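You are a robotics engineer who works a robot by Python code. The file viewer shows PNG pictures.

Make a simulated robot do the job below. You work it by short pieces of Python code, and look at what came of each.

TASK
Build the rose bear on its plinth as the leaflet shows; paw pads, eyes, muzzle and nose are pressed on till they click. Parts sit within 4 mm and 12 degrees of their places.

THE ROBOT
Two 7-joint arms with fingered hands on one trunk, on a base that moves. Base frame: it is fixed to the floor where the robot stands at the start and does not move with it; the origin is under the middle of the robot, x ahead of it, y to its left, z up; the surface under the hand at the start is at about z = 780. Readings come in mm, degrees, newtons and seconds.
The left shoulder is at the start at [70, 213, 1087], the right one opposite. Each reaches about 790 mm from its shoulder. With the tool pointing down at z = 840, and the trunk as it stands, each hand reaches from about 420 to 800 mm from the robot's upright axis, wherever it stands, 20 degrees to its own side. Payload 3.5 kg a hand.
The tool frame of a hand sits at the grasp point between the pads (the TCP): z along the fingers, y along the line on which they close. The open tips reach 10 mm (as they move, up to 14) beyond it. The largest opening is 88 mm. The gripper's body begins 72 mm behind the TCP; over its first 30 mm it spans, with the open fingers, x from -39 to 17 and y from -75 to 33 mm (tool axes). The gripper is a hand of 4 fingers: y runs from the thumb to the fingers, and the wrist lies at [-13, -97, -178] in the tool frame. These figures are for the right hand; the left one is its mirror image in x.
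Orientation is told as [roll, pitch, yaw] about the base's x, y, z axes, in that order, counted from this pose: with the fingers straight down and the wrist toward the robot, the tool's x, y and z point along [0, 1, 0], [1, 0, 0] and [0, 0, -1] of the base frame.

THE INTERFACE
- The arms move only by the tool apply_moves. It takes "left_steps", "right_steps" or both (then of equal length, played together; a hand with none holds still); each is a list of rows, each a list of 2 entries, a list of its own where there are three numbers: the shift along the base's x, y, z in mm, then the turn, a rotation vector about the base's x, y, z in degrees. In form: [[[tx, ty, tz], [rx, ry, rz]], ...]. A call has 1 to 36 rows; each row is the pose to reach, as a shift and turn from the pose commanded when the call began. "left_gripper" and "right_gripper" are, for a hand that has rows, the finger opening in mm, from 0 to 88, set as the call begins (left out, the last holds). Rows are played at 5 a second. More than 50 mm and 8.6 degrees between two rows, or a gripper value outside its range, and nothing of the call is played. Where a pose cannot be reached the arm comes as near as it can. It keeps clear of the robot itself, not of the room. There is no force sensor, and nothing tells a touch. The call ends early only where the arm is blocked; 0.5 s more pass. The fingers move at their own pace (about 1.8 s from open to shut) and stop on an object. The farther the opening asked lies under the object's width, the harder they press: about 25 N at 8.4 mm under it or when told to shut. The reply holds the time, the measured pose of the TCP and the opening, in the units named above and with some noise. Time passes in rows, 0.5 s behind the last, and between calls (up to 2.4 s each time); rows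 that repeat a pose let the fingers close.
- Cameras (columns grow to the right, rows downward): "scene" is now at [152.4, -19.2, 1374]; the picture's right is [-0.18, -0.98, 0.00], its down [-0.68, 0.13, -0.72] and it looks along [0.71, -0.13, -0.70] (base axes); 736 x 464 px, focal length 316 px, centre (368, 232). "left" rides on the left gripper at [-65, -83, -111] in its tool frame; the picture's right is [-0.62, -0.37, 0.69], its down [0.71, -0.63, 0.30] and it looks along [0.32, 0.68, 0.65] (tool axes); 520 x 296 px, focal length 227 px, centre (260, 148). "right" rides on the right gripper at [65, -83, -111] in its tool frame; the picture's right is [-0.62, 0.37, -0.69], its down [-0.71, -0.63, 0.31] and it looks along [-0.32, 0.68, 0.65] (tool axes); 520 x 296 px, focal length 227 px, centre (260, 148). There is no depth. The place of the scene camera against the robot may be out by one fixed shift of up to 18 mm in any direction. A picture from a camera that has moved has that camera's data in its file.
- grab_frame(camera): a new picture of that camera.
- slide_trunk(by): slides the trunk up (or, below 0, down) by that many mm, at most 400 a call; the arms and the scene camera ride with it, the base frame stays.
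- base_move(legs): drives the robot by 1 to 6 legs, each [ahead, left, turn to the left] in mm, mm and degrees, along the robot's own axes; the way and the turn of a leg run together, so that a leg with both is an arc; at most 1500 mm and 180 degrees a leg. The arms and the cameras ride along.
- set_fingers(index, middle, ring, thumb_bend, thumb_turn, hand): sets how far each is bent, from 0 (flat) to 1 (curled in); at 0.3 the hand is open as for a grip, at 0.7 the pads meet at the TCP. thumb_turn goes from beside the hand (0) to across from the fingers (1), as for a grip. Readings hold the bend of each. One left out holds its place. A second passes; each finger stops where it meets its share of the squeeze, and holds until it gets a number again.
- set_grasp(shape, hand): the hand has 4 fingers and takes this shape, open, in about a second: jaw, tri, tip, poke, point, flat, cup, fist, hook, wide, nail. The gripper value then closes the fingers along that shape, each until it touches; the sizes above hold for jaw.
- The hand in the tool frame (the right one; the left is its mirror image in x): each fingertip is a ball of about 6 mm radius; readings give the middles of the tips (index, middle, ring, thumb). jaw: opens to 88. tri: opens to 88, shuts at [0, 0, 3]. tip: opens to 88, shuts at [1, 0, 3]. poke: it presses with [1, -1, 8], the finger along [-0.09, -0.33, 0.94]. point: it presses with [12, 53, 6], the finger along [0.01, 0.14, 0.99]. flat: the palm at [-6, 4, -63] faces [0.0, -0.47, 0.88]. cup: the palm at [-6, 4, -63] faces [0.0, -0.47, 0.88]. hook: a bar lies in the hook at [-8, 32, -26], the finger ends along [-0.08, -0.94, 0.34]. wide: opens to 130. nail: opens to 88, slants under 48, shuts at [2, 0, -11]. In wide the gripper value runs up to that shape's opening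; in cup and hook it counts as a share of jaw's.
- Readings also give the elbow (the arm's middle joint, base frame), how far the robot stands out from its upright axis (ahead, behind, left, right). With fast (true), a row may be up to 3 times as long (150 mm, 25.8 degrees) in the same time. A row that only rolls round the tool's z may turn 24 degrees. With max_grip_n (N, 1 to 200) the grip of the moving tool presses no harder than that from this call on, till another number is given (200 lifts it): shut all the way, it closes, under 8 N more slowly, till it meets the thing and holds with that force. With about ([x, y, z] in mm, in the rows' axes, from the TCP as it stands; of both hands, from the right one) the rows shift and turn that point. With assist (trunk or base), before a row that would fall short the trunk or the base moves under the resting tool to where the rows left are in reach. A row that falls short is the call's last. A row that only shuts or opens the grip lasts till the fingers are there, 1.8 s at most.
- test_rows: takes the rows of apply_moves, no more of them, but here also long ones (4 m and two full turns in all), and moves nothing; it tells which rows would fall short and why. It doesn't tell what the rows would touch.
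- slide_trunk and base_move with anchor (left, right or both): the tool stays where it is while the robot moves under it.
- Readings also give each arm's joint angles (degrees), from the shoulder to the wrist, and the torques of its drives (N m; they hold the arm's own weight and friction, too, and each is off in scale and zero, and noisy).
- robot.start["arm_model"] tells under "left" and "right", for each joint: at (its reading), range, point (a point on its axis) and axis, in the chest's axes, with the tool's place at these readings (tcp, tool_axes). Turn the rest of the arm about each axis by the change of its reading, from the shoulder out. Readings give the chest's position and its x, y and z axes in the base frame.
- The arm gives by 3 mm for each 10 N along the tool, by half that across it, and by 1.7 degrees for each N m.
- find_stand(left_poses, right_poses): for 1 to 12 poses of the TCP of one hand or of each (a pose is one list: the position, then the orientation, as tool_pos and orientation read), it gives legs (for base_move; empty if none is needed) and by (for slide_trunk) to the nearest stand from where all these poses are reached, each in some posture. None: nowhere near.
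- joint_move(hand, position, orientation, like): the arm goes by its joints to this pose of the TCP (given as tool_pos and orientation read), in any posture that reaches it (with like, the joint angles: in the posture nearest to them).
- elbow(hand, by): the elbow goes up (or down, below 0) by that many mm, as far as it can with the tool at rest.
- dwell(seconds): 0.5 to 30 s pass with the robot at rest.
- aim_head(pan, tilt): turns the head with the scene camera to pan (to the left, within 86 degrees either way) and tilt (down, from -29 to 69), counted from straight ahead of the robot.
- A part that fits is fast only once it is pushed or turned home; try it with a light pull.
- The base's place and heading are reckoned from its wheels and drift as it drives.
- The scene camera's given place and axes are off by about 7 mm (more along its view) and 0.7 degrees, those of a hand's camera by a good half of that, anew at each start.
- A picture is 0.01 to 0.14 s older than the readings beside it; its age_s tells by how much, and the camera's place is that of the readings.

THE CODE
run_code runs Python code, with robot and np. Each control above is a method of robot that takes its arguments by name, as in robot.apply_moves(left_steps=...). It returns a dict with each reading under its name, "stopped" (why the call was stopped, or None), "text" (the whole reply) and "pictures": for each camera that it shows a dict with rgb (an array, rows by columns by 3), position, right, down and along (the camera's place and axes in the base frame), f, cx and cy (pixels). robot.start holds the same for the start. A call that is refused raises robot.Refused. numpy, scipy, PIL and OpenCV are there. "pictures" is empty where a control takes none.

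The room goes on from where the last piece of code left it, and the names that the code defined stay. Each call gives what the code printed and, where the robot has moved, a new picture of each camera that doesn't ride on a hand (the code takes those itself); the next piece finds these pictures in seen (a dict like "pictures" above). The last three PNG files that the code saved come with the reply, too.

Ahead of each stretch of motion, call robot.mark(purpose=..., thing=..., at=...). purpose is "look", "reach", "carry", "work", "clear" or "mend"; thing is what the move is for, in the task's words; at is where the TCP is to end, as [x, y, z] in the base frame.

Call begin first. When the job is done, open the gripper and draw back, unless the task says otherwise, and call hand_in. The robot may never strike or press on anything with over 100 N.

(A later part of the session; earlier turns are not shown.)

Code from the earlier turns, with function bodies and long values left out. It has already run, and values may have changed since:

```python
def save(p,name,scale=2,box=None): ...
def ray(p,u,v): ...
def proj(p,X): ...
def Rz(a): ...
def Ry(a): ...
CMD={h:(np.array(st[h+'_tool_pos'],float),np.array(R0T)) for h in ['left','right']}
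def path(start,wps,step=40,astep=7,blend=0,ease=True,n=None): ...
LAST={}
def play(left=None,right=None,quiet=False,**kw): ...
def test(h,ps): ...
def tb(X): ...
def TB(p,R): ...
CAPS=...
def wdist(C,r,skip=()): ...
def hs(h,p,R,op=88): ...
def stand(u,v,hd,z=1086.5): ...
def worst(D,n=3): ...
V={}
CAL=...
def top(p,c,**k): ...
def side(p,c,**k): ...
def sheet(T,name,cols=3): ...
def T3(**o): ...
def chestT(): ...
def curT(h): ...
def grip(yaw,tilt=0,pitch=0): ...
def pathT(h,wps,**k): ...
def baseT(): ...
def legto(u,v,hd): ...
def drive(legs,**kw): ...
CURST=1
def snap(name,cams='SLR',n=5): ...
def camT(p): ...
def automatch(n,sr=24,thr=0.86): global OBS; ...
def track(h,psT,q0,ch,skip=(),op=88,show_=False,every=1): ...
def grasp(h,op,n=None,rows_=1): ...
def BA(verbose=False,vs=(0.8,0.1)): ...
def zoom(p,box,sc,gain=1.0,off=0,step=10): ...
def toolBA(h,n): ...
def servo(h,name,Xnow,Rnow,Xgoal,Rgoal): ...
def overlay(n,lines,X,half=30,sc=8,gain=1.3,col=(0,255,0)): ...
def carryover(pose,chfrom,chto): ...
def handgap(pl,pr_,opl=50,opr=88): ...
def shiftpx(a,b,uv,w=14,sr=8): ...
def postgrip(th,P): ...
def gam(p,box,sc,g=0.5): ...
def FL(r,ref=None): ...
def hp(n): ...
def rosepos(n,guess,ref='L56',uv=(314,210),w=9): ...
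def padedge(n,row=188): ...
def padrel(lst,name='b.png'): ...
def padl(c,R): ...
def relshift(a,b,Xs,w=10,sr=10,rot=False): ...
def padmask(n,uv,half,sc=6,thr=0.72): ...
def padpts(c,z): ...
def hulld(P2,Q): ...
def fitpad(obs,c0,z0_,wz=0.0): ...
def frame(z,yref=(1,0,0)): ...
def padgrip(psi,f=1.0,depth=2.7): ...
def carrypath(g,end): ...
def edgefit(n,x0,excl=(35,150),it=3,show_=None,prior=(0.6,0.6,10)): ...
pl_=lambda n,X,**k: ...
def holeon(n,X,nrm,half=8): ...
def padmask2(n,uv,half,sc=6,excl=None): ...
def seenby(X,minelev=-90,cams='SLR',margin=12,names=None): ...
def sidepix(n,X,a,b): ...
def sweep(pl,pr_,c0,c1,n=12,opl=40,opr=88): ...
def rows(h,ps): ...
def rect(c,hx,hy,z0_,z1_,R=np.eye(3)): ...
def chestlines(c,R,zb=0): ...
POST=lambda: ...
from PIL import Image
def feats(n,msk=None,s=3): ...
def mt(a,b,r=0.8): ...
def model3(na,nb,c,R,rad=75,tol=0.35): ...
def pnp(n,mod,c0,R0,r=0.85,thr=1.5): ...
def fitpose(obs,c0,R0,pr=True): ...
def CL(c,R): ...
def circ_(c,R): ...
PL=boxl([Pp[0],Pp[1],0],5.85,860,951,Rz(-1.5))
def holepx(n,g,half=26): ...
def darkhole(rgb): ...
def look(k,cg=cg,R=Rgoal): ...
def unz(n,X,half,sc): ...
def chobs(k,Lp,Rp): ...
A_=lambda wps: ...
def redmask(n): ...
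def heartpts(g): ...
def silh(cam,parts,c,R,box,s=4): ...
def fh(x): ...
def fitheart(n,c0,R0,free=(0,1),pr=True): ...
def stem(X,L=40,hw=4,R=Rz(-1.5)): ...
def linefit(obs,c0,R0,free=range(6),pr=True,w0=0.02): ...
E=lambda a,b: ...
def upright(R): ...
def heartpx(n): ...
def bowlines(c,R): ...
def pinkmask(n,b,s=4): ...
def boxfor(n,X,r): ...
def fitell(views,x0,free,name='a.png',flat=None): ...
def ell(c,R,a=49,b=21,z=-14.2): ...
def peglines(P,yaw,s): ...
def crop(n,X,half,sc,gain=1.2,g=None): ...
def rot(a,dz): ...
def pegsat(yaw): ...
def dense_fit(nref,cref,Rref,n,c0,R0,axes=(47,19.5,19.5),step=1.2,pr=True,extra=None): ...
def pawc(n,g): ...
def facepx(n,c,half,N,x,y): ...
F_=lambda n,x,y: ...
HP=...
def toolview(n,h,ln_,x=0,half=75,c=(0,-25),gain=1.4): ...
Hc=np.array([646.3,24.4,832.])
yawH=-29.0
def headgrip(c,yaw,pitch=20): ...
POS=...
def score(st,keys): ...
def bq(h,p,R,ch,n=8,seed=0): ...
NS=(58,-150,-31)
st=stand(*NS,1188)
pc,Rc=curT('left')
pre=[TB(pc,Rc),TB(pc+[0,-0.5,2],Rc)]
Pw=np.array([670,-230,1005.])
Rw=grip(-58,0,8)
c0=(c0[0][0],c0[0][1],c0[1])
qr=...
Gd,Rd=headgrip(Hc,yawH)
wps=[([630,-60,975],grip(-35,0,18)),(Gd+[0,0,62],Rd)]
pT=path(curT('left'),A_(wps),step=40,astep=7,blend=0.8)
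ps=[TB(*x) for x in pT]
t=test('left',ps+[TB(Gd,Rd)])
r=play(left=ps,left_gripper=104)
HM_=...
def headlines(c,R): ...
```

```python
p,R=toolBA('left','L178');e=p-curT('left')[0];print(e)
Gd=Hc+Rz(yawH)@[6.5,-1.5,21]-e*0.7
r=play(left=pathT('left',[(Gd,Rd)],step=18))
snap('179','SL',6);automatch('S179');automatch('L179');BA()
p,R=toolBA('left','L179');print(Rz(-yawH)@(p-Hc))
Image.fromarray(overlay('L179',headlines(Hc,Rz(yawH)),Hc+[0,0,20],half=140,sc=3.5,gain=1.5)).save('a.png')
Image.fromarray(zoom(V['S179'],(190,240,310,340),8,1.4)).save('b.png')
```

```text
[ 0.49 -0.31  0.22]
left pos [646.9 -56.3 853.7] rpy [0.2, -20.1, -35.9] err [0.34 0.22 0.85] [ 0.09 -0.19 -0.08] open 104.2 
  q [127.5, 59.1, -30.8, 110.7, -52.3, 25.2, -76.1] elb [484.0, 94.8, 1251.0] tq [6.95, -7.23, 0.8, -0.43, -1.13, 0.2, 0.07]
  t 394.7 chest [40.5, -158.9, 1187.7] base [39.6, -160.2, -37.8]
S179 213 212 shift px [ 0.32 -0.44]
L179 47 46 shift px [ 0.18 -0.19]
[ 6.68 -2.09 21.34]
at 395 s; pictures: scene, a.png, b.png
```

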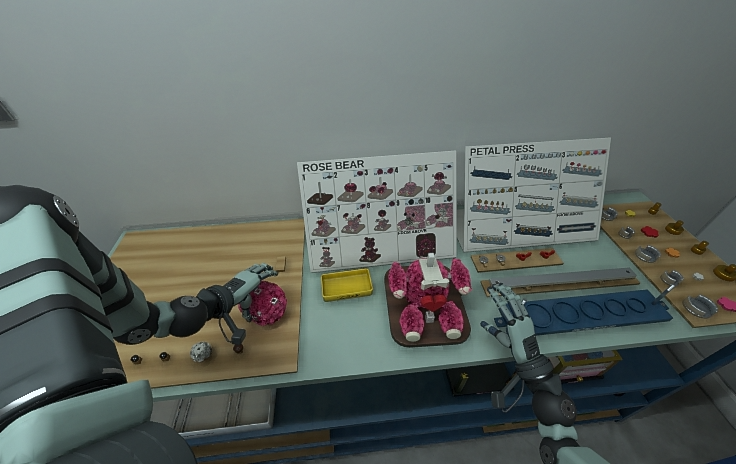

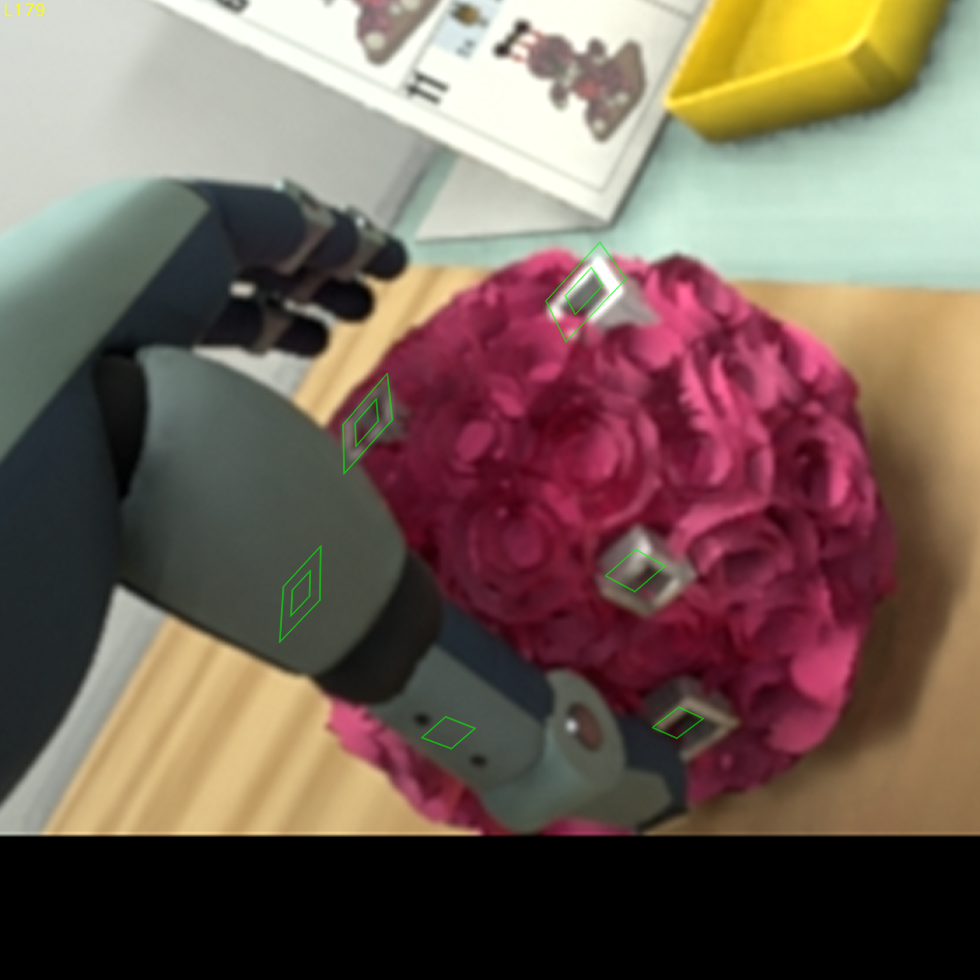

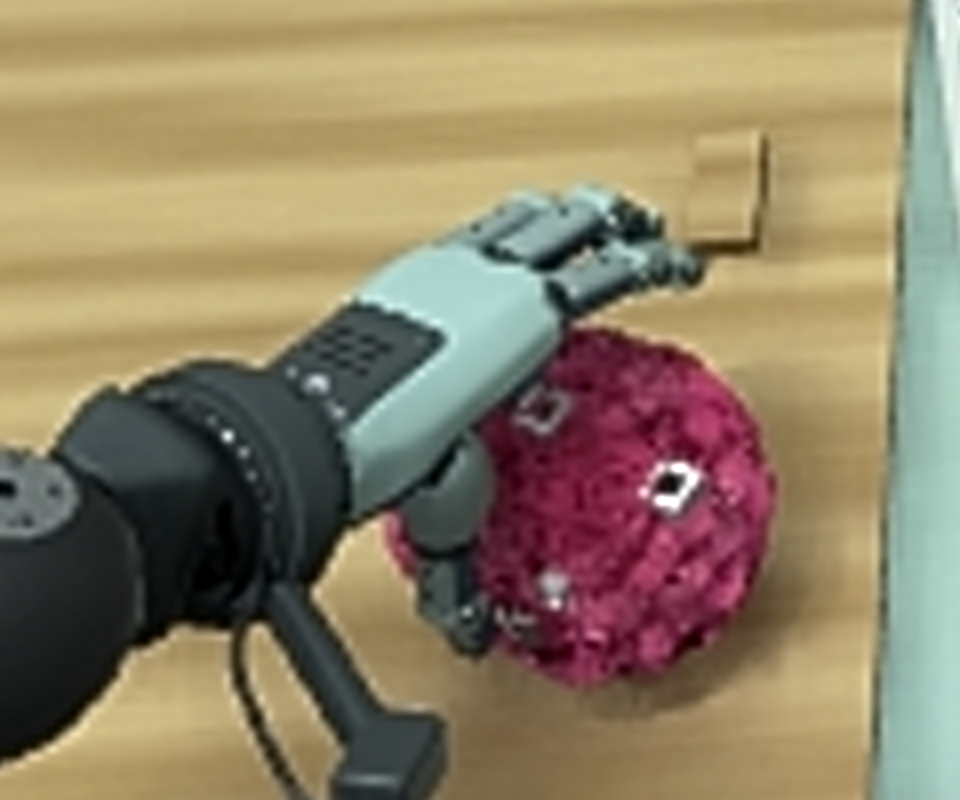

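```python
r=grasp('left',0,16)
snap('180','SL',6)
Image.fromarray(overlay('L180',headlines(Hc,Rz(yawH)),Hc+[0,0,20],half=140,sc=3.5,gain=1.5)).save('a.png')
for k in ('top','earR','eyeR','muz'):
    uv=proj(camT(V['L179']),Hc+Rz(yawH)@np.array(HM_[k],float));print(k,shiftpx('L179','L180',uv,10,14))
```

```text
open 76.8 tips [[-5.3, 41.3, 5.1], [8.5, 40.5, 3.3], [23.8, 38.5, 0.0], [-0.7, -46.8, 1.9]] bend [0.35, 0.39, 0.42, 0.35, 0.98] t 396.4
top (array([ 7.27, 11.99], dtype=float32), 0.43)
earR (array([-0.97, -3.52], dtype=float32), 0.92)
eyeR (array([-0.93, -6.98], dtype=float32), 0.97)
muz (array([-0.6 , -7.02], dtype=float32), 0.82)
at 396 s; pictures: scene, a.png
```

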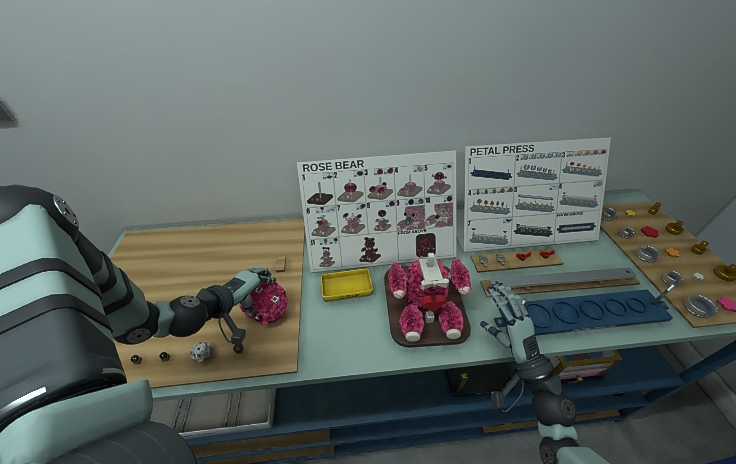

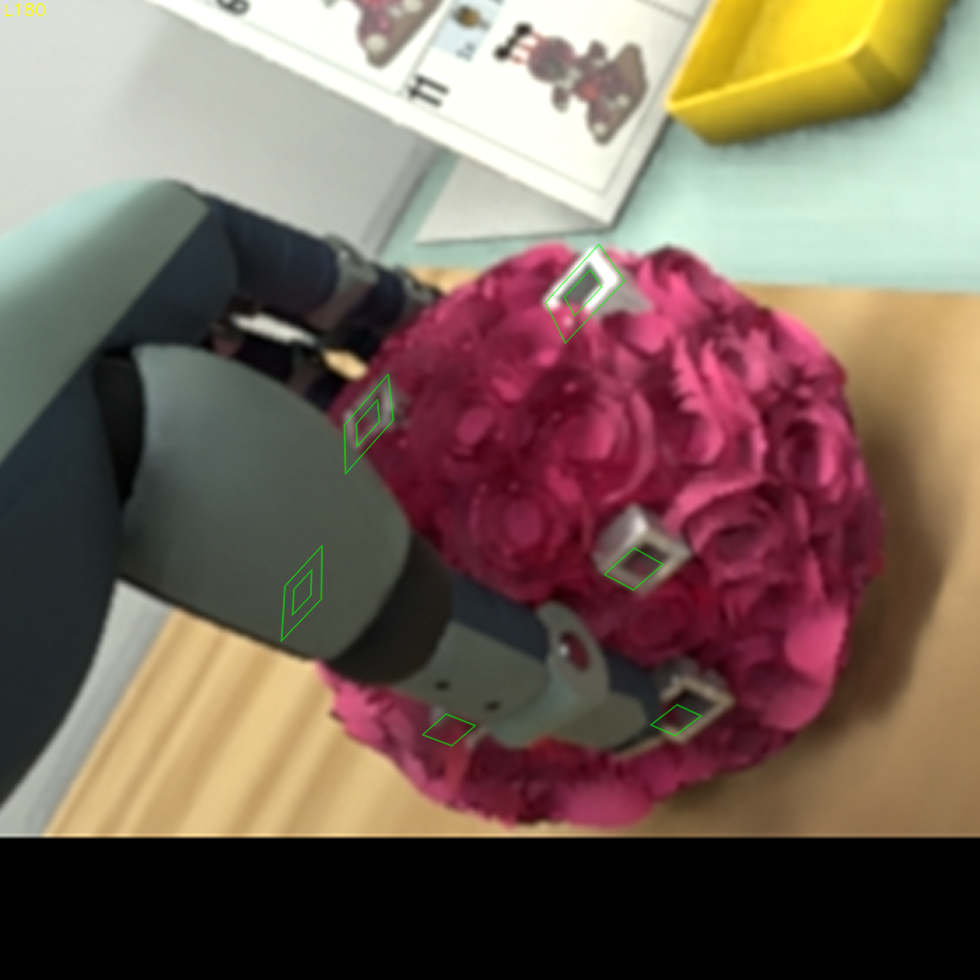

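```python
Gp,Rp_=headgrip([651,-372,1005],-1.5)
robot.mark(purpose='carry',thing='head',at=tb(Gp-[0,0,40]).round().tolist())
pc,Rc=curT('left')
r=play(left=[TB(pc+[0,0,d],Rc) for d in (4,12,22,30)]);print(r['left_fingertips'])
snap('181','SL',6)
HU={}
for k in ('earR','eyeR','muz'):
    uv=proj(camT(V['L179']),Hc+Rz(yawH)@np.array(HM_[k],float));d=shiftpx('L179','L180',uv,10,14)[0];HU[k]=uv+d;print(k,shiftpx('L180','L181',HU[k],10,14))
sheet([zoom(V[n],(230,110,400,296),4.5,1.5) for n in ('L180','L181')],'a.png',2)
```

```text
left pos [645.6 -56.8 881.9] rpy [0.1, -20.1, -35.7] err [-0.96 -0.28 -0.95] [ 0.02 -0.14  0.09] open 77.7 
  q [134.4, 54.1, -38.2, 114.7, -53.4, 24.9, -73.4] elb [481.8, 85.9, 1282.6] tq [6.82, -8.15, 0.73, -0.71, -1.23, 0.18, 0.1]
  t 397.6 chest [40.2, -159.2, 1187.7] base [39.6, -160.2, -37.8]
[[-5.2, 41.0, 4.9], [8.5, 40.5, 3.3], [23.8, 38.5, 0.0], [-0.2, -44.6, 2.6]]
earR (array([-0.33, -1.13], dtype=float32), 0.97)
eyeR (array([ 0.01, -2.72], dtype=float32), 0.95)
muz (array([-0.67, -3.06], dtype=float32), 0.8)
at 398 s; pictures: scene, a.png
```

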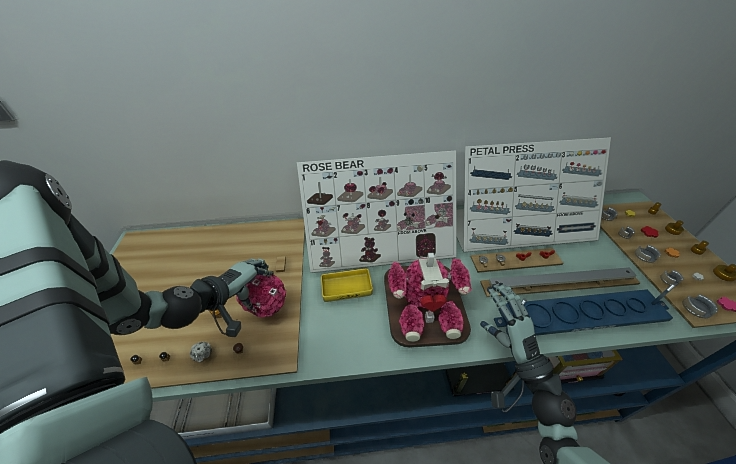

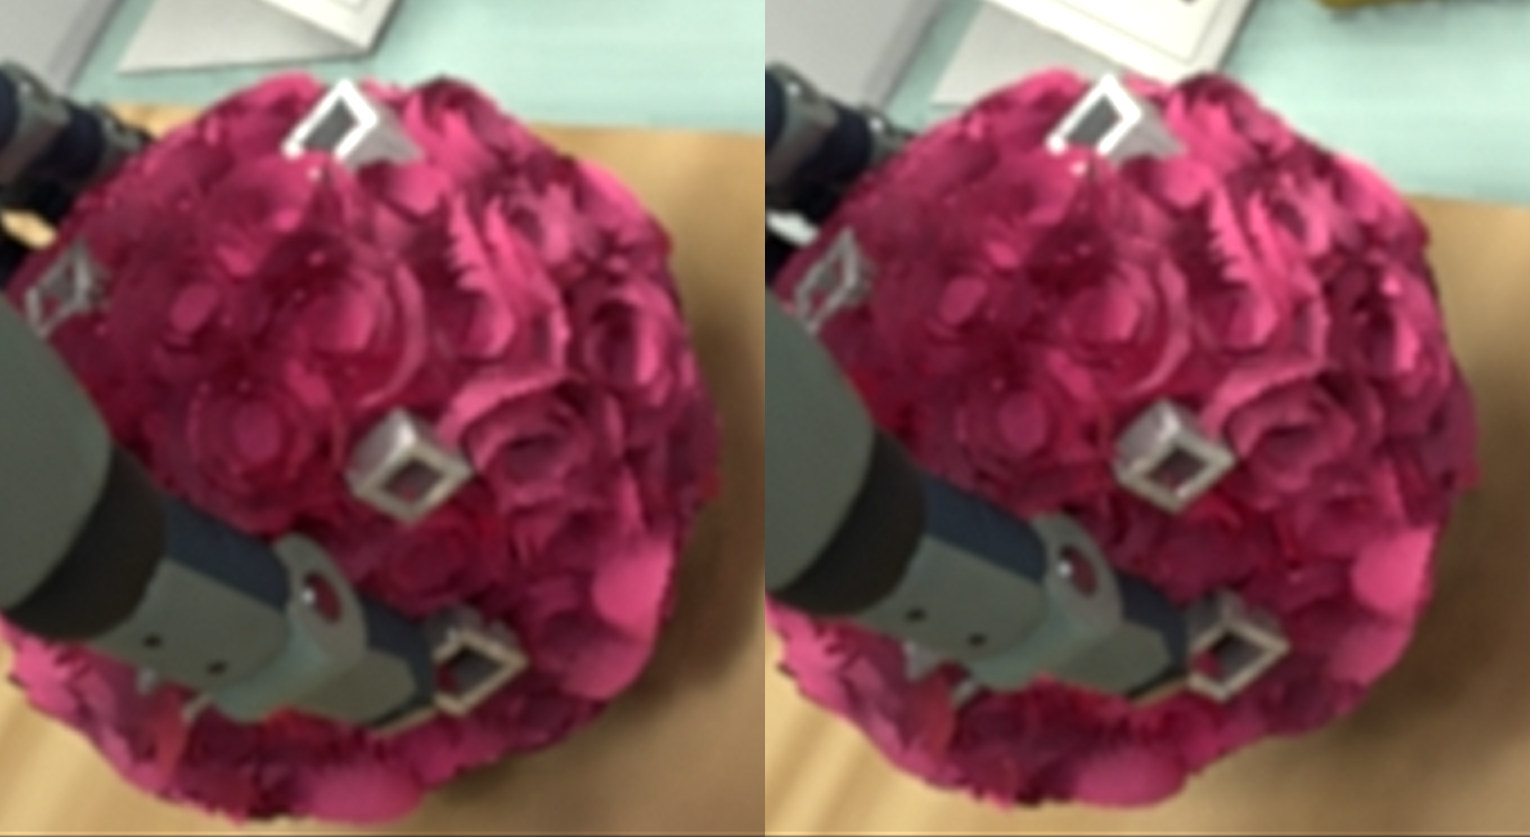

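```python
Z8=unz('L178',Hc+[0,0,10],95,5);Z9=unz('L179',Hc+[0,0,20],140,3.5)
new={'top':dict(L178=Z8(302,380),L179=Z9(368,422)),'earR':dict(L178=Z8(578,232),L179=Z9(585,290)),'eyeR':dict(L178=Z8(690,598),L179=Z9(648,574)),'muz':dict(L178=Z8(703,755),L179=Z9(692,724))}
HM3={}
for k in new:
    o={n:F_(n,*xy) for n,xy in HP[k].items()};o.update(new[k]);X,e=T3(**o);HM3[k]=Rz(-yawH)@(X-Hc);print(k,HM3[k].round(1),np.abs(e).max().round(1))
    # put the point on the L179 ray so that in-hand fits are relative to that picture
    o_,d_=ray(camT(V['L179']),*new[k]['L179']);HM3[k]=Rz(-yawH)@(o_+d_*((X-o_)@d_)-Hc);print('   ',HM3[k].round(1))
def headfit(n,uvs,c0,R0,extra=[]):
    return fitpose([(n,HM3[k],uv) for k,uv in uvs.items()]+extra,c0,R0)
U181={k:np.array(new[k]['L179'])+shiftpx('L179','L180',new[k]['L179'],10,14)[0] for k in ('earR','eyeR','muz')}
U181={k:uv+shiftpx('L180','L181',uv,10,14)[0] for k,uv in U181.items()};U181['top']=np.array([230+61/4.5,110+286/4.5])
c1,R1=headfit('L181',U181,Hc+[0,0,30],Rz(yawH))
p,R=toolBA('left','L181');cA=R.T@(c1-p);RA=R.T@R1;print(cA)
```

```text
top [ 0.  -0.  48.5] 0.5
    [ 0.  -0.2 48.3]
earR [ -0.2 -41.   34.9] 0.8
    [ -0.2 -41.4  34.7]
eyeR [-35.9 -21.3  17.7] 2.1
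    [-36.1 -21.7  17.3]
muz [-36.4  -0.4 -13.2] 2.6
    [-36.7  -1.5 -14. ]
c [650.9  21.7 859.6] zyx [-27.6  -0.8   0. ] zaxis [-0.7  0.3] 
 res [[-0.4, 0.2], [0.2, 0.1], [0.1, 0.0], [0.1, -0.5]]
[ 1.99 -8.2  20.76]
at 398 s; pictures: none, as the robot has not moved
```

```python
CAPS.pop('head');Pp=POST()
Rhead=Rz(-1.5);Rgl=Rhead@RA.T;cg=np.array([Pp[0],Pp[1],951+20+42.5]);pg=cg-Rgl@cA
pc,Rc=curT('left')
wps=[(pc+[5,-40,75],Rc),([668,-210,pg[2]+4],grip(-13,0,20)),(pg+[0,25,2],Rgl),(pg,Rgl)]
pT=path((pc,Rc),A_(wps),step=36,astep=6,blend=1.0);ps=[TB(*x) for x in pT]
t=test('left',ps+[TB(pg-[0,0,53],Rgl)]);print(t[:250],len(ps));assert t.startswith('every')
print(track('left',pT,LAST['left_joint angles'],chestT(),op=78,show_=True,every=4)[1])
print([worst(wdist(np.array([p+R@cA]),np.array([55])),1)[0] for p,R in pT[1::2]],min(handgap(x,CMD['right'],78,88) for x in ps+[TB(pg-[0,0,53],Rgl)]))
r=play(left=ps);print(r['left_fingertips'])
snap('182','SLR',6)
for n in ('S182','L182','R182'): automatch(n)
BA()
U182={}
for k,uv in U181.items():
    d,s_=shiftpx('L181','L182',uv,10 if k!='top' else 8,8);print(k,d,s_)
    if d is not None and s_>0.6: U182[k]=uv+d
c1,R1=headfit('L182',U182,cg,Rhead)
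Xh=c1+R1@[0,0,-42.5]
sheet([overlay('R182',rect(Xh,6.3,6.3,0,0,R1)+PL,Xh,half=36,sc=12,gain=2),overlay('L182',headlines(c1,R1)+PL,c1,half=108,sc=4,gain=1.4)],'a.png',2);print(Xh,Pp)
```

```text
every row is in reach
left fingertips at the last pose, as now bent (base frame): [[640.0, -460.0, 992.0], [642.0, -446.0, 994.0], [640.0, -432.0, 995.0], [560.0, -441.0, 965.0]] 15
0 [652.  11. 899.] [137.  51. -40. 117. -52.  25. -71.] 0.0 [('table', 88), ('front', 89)] [('muz', 166)] 253
4 [660. -81. 984.] [144.  22. -32. 129. -35.  38. -39.] 0.0 [('tray', 159), ('leaflet', 165)] [('front', 265)] 189
8 [ 666. -204. 1032.] [142.  29.  25. 122.  45.  35.   5.] 0.1 [('armL', 135), ('brk', 151)] [('armL', 255)] 198
12 [ 654. -336. 1037.] [132.  -1.  35.  98.  59.  15.  28.] 0.0 [('post', 76), ('collar', 86)] [('collar', 214)] 131
14 [ 652. -374. 1036.] [126.  -5.  40.  87.  64.  12.  25.] 0.0 [('post', 67), ('collar', 77)] [('collar', 208)] 134
[ -0.  15.  67. 166. 131.]
[('table', 63), ('tray', 93), ('tray', 108), ('armL', 93), ('armL', 65), ('post', 36), ('post', 4)] 83.77045626453109
left pos [ 600.7 -449.1 1036.8] rpy [0.3, -19.4, -9.9] err [-0.42 -1.27  1.  ] [ 0.22 -0.18  0.  ] open 76.4 
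  q [131.8, -12.0, 28.8, 90.3, 54.1, 5.6, 32.2] elb [358.3, -234.3, 1358.4] tq [13.23, 4.37, 0.21, -4.05, 0.64, 0.64, 0.12]
  t 401.7 chest [39.9, -160.7, 1188.7] base [39.6, -160.2, -37.8]
[[-5.3, 39.7, 4.9], [10.1, 39.5, 2.5], [23.6, 39.3, 0.1], [-0.1, -46.0, 2.2]]
S182 18 16 shift px [ 0.2  -0.37]
L182 62 53 shift px [0.63 0.22]
R182 44 36 shift px [ 0.2  -0.39]
earR [1.93 2.03] 0.94
eyeR [1.09 2.94] 0.9
muz [-0.62  3.71] 0.77
top [0.97 0.34] 0.73
c [ 649.4 -371.5 1013.6] zyx [-1.7  0.3  1.8] zaxis [ 0.2 -1.8] 
 res [[-0.0, 0.2], [0.0, 0.0], [0.1, -0.0], [-0.1, -0.2]]
[ 649.27 -370.14  971.12] [ 651.11 -371.7   950.95]
at 402 s; pictures: scene, a.png
```

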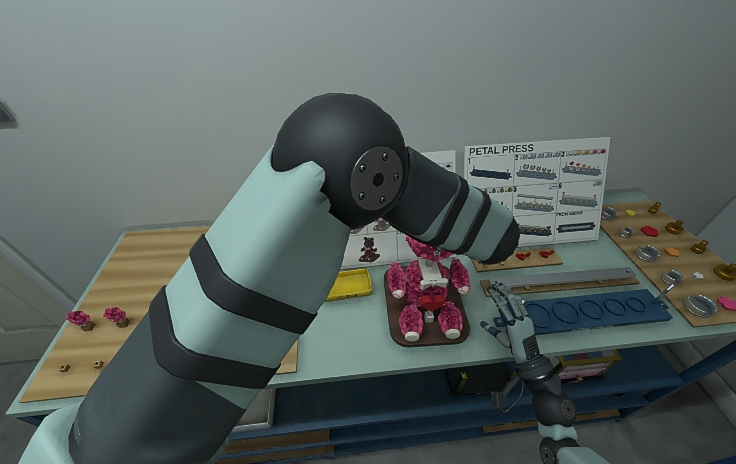

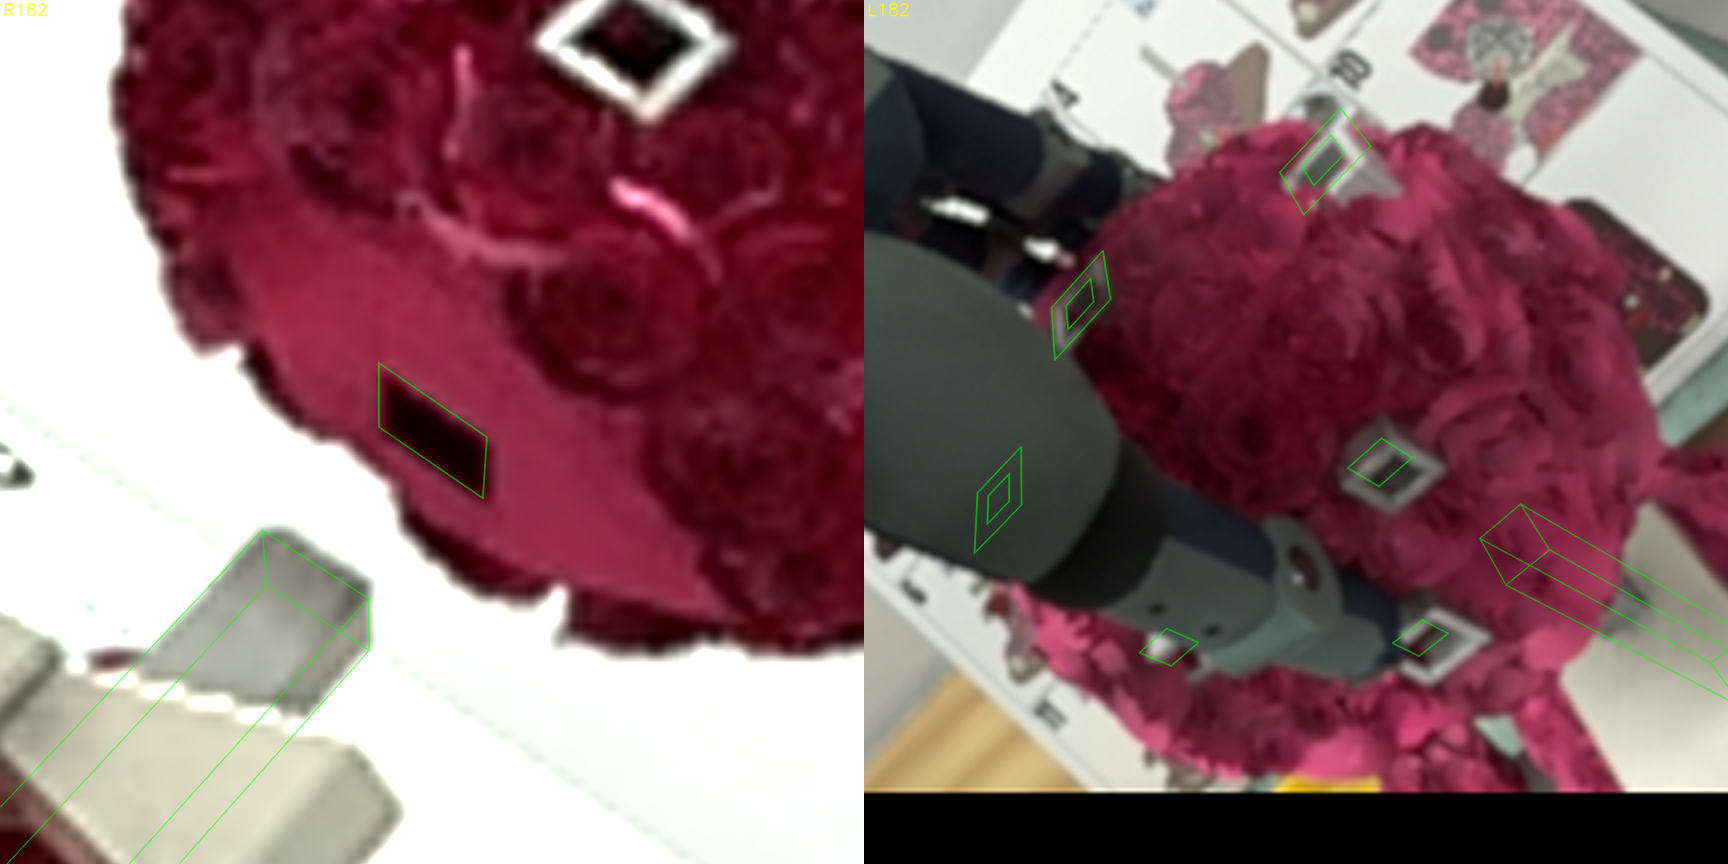

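```python
pg,Rgl=servo('left','L182',Xh,R1,[Pp[0],Pp[1],957],Rhead)
r=play(left=pathT('left',[(pg,Rgl)],step=8),quiet=True);tq0=np.array(r['left_joint torques'])
snap('183','LR',5)
for n in ('L183','R183'): automatch(n)
BA()
def headnow(n,prev,U,c0):
    U2={}
    for k,uv in U.items():
        d,s_=shiftpx(prev,n,uv,10 if k!='top' else 8,8)
        if d is not None and s_>0.6: U2[k]=uv+d
    print({k:(U2[k]-U[k]).round(1).tolist() for k in U2});c,R=headfit(n,U2,c0,Rhead);return U2,c,R
U183,c1,R1=headnow('L183','L182',U182,cg-[0,0,14]);Xh=c1+R1@[0,0,-42.5];print(Xh)
Image.fromarray(overlay('R183',rect(Xh,6.3,6.3,0,0,R1)+PL,Xh,half=24,sc=18,gain=2)).save('a.png')
```

```text
L183 64 52 shift px [0.71 0.23]
R183 44 36 shift px [ 0.19 -0.36]
{'earR': [0.1, 0.2], 'eyeR': [0.1, 0.1], 'muz': [0.1, 0.1], 'top': [-0.1, 0.3]}
c [ 651.8 -371.8  999.6] zyx [-1.   0.  -0.2] zaxis [0.  0.2] 
 res [[-0.2, 0.2], [0.1, 0.1], [0.1, 0.0], [0.0, -0.3]]
[ 651.76 -372.02  957.14]
at 403 s; pictures: scene, a.png
```

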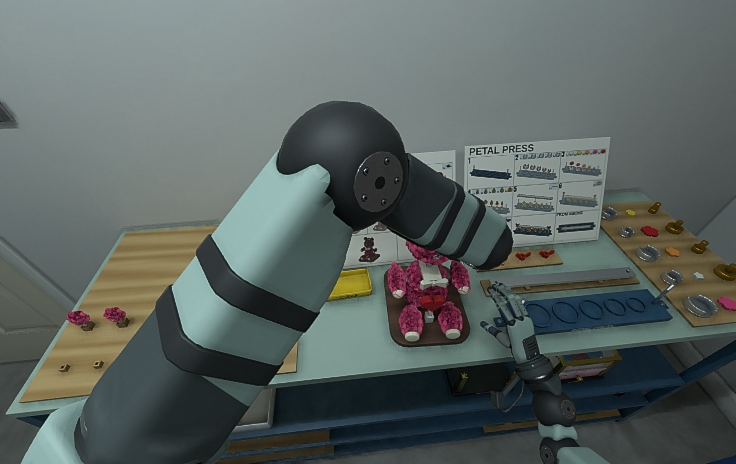

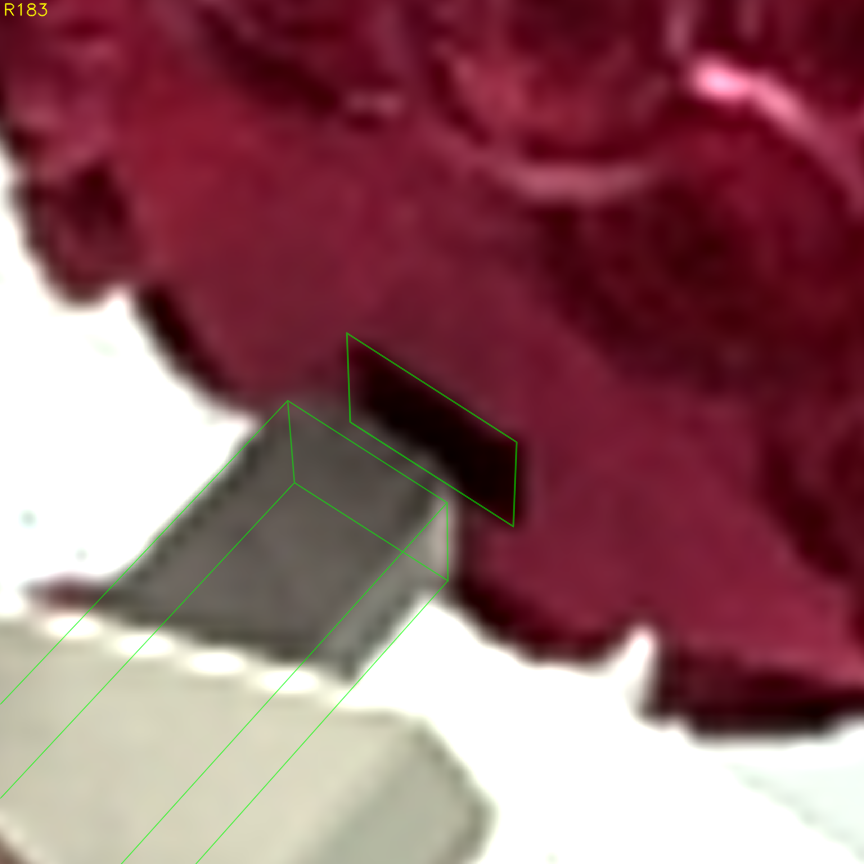

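```python
pc,Rc=curT('left');pc=pc+[-0.5,0.5,0]
r=play(left=[TB(pc+[0,0,-d],Rc) for d in (3,6,9,12.5,16)],quiet=True);FL(r,tq0);print(r['left_fingertips'])
snap('184','LR',4);automatch('L184');BA()
U184,c1,R1=headnow('L184','L183',U183,cg-[0,0,30]);print(c1+R1@[0,0,-42.5])
```

```text
F [-1.6  1.6  1.2]
[[-5.3, 39.7, 4.9], [10.1, 39.5, 2.5], [23.6, 39.3, 0.1], [-0.1, -46.0, 2.2]]
L184 74 57 shift px [-0.19  0.43]
{'earR': [-0.1, -0.1], 'eyeR': [0.1, -0.0], 'muz': [0.2, -0.1], 'top': [0.1, 0.2]}
c [ 651.2 -370.9  982.9] zyx [-1.  -0.  -0.4] zaxis [-0.   0.4] 
 res [[-0.2, 0.3], [0.1, 0.1], [0.1, -0.0], [-0.0, -0.4]]
[ 651.2  -371.14  940.44]
at 404 s; pictures: scene
```

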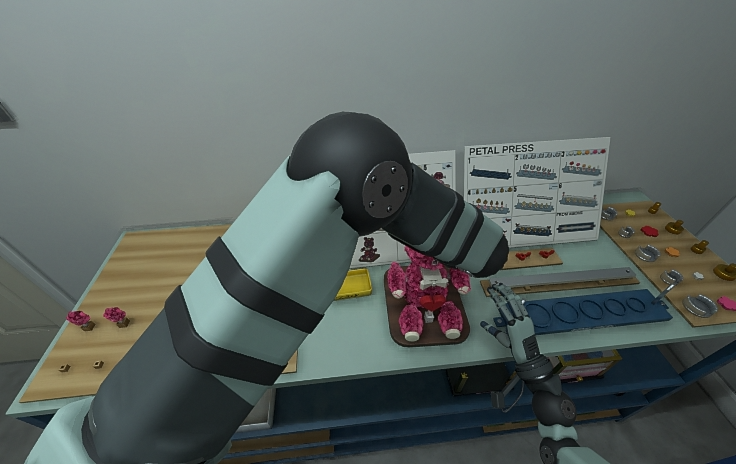

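```python
pc,Rc=curT('left')
r=play(left=[TB(pc+[0,-0.3,-d],Rc) for d in (5,11,16.5,20,22)],quiet=True);FL(r,tq0);print(r['left_fingertips'])
snap('185','SLR',5);automatch('L185');automatch('R185');BA()
U185,c1,R1=headnow('L185','L184',U184,cg-[0,0,52]);print(c1+R1@[0,0,-42.5])
save(V['R185'],'a.png',3)
for X in ([549.2,291.6,803],[549.2,230.8,803],[549.8,150.8,808],[550.6,71,802]): print(seenby(X,cams='LR')[:14])
```

```text
F [-0.9  1.9  0.6]
[[-4.9, 38.6, 5.0], [10.1, 39.5, 2.5], [23.6, 39.3, 0.1], [-0.1, -46.0, 2.2]]
L185 78 65 shift px [0.29 0.02]
R185 35 27 shift px [ 0.21 -0.3 ]
{'earR': [0.8, 0.1], 'eyeR': [0.5, 0.1], 'muz': [-0.2, 0.2], 'top': [0.1, 0.3]}
c [ 651.  -371.7  961.7] zyx [-0.8 -0.3  0.3] zaxis [-0.3 -0.3] 
 res [[-0.5, 0.4], [0.2, 0.1], [0.1, 0.0], [0.1, -0.7]]
[ 651.24 -371.55  919.16]
[('L170', 141, 58, 68), ('L171', 141, 58, 68), ('L39', 148, 54, -9), ('L40', 148, 54, -9), ('L169', 176, 65, 68), ('L41', 186, 62, -9), ('L80', 187, 50, -44), ('L148', 193, 72, -128), ('L147', 194, 72, -129), ('L88', 202, 53, -44), ('L86', 203, 53, -44), ('L87', 203, 53, -44), ('L83', 205, 53, -45), ('L38', 207, 62, -10)]
[('L170', 123, 76, 15), ('L171', 124, 76, 15), ('L169', 163, 80, 13), ('L41', 200, 55, -41), ('L148', 215, 58, -108), ('L147', 216, 58, -109), ('L38', 221, 56, -39), ('L146', 259, 64, -107), ('L149', 259, 65, -109), ('L17', 277, 54, -128), ('L37', 335, 68, -39), ('L0', 422, 55, 41), ('R1', 491, 25, 64), ('R38', 768, 9, 87)]
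[('L148', 260, 43, -100), ('L147', 261, 43, -101), ('L149', 296, 51, -101), ('L146', 297, 50, -100), ('L17', 318, 43, -116), ('L0', 395, 59, 23), ('R1', 426, 28, 59), ('R38', 689, 9, 87), ('R42', 691, 9, 87), ('R43', 691, 9, 87), ('R44', 691, 9, 87), ('R45', 691, 9, 87), ('R46', 691, 9, 87), ('R47', 691, 9, 87)]
[('L148', 325, 34, -97), ('L147', 326, 34, -97), ('L149', 355, 41, -97), ('L146', 356, 41, -96), ('L17', 378, 36, -109), ('L0', 393, 62, 0), ('R38', 612, 11, 86), ('R42', 613, 11, 86), ('R43', 613, 11, 86), ('R46', 613, 11, 86), ('R47', 613, 11, 86), ('R44', 614, 11, 86), ('R45', 614, 11, 86), ('R36', 651, 22, 86)]
at 406 s; pictures: scene, a.png
```

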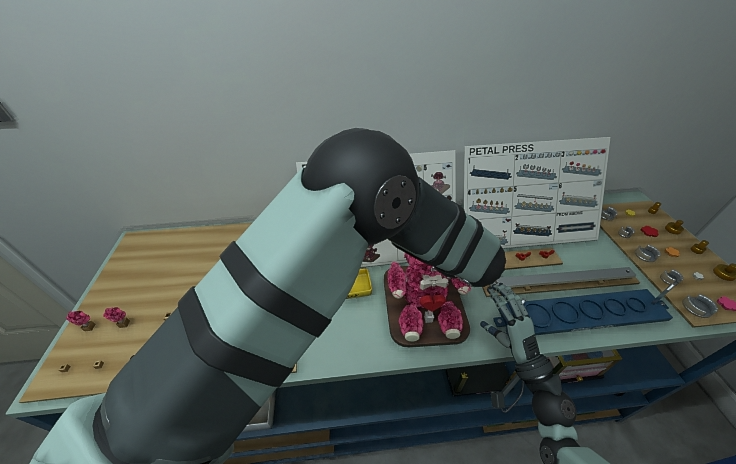

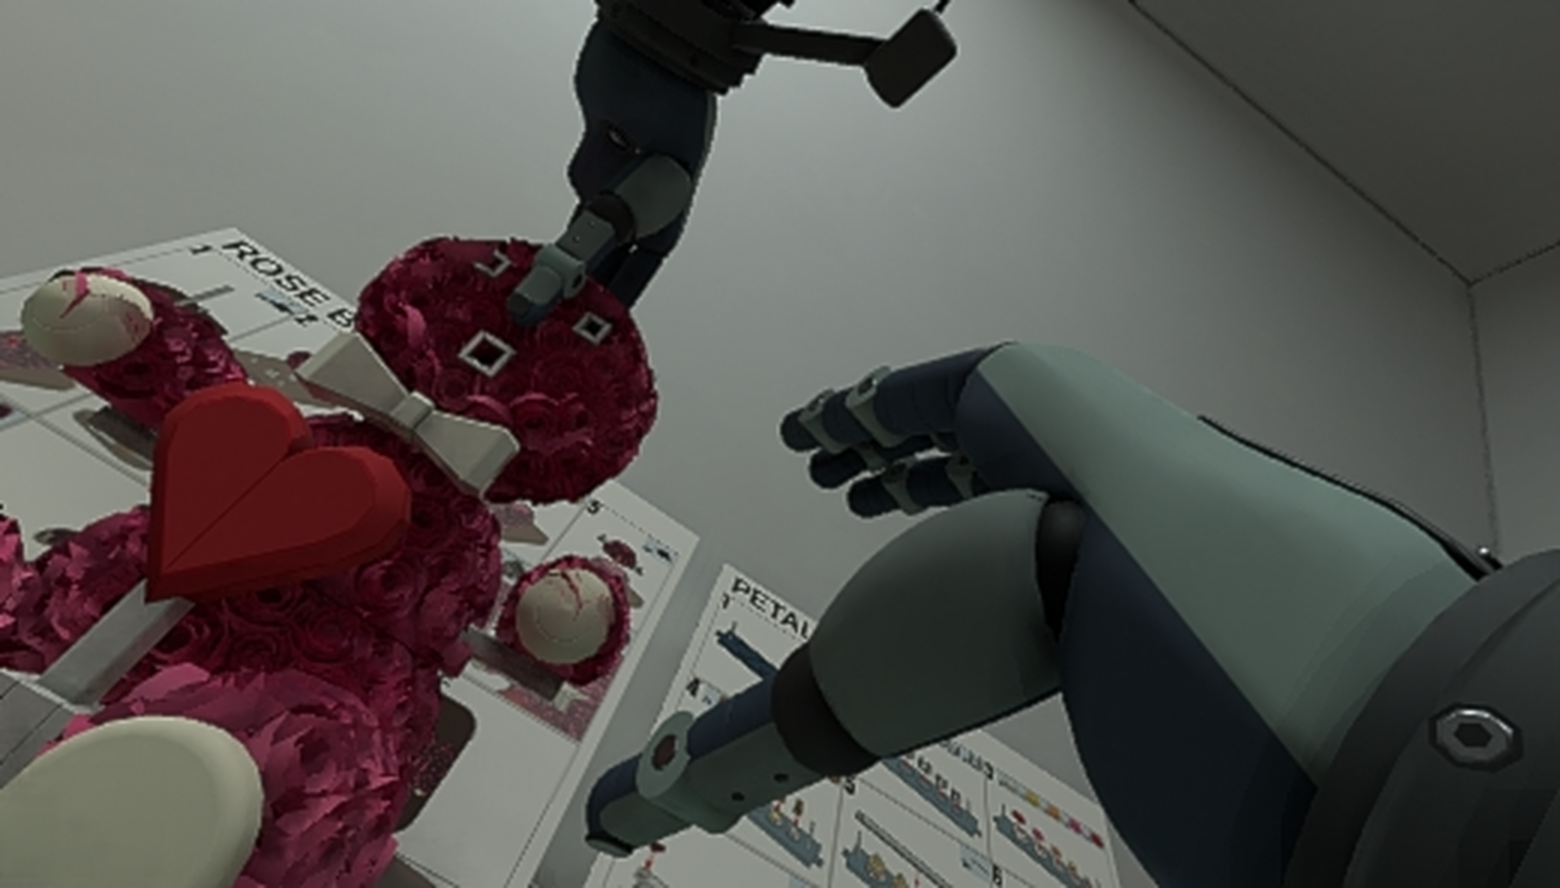

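```python
E1=np.array([549.2,291.6,802]);E2=np.array([549.2,230.8,802]);Mz=np.array([549.8,150.8,806]);No=np.array([550.6,71,801])
T=[side(V[n],E1,half=20,n=400,grid=5,gain=1.8,lab=n) for n in ('L39','L80','L170','L18')]+[top(V[n],E1-[0,0,4],half=20,n=400,grid=5,gain=1.8,lab=n) for n in ('L39','L80','L170','L147')]
T+=[top(V[n],E2-[0,0,4],half=20,n=400,grid=5,gain=1.8,lab=n) for n in ('L41','L169','L170','L147')]
sheet(T,'a.png',4)
T=[side(V[n],Mz,half=30,n=400,grid=5,gain=1.3,lab=n) for n in ('L147','L17','R1','S178')]+[top(V[n],Mz+[0,0,14],half=30,n=400,grid=5,gain=1.3,lab=n) for n in ('L147','L146','L0','S169')]
T+=[side(V[n],No,half=20,n=400,grid=5,gain=1.8,lab=n) for n in ('L147','L17','L0','S178')]
sheet(T,'b.png',4)
```

```text
at 406 s; pictures: a.png, b.png
```

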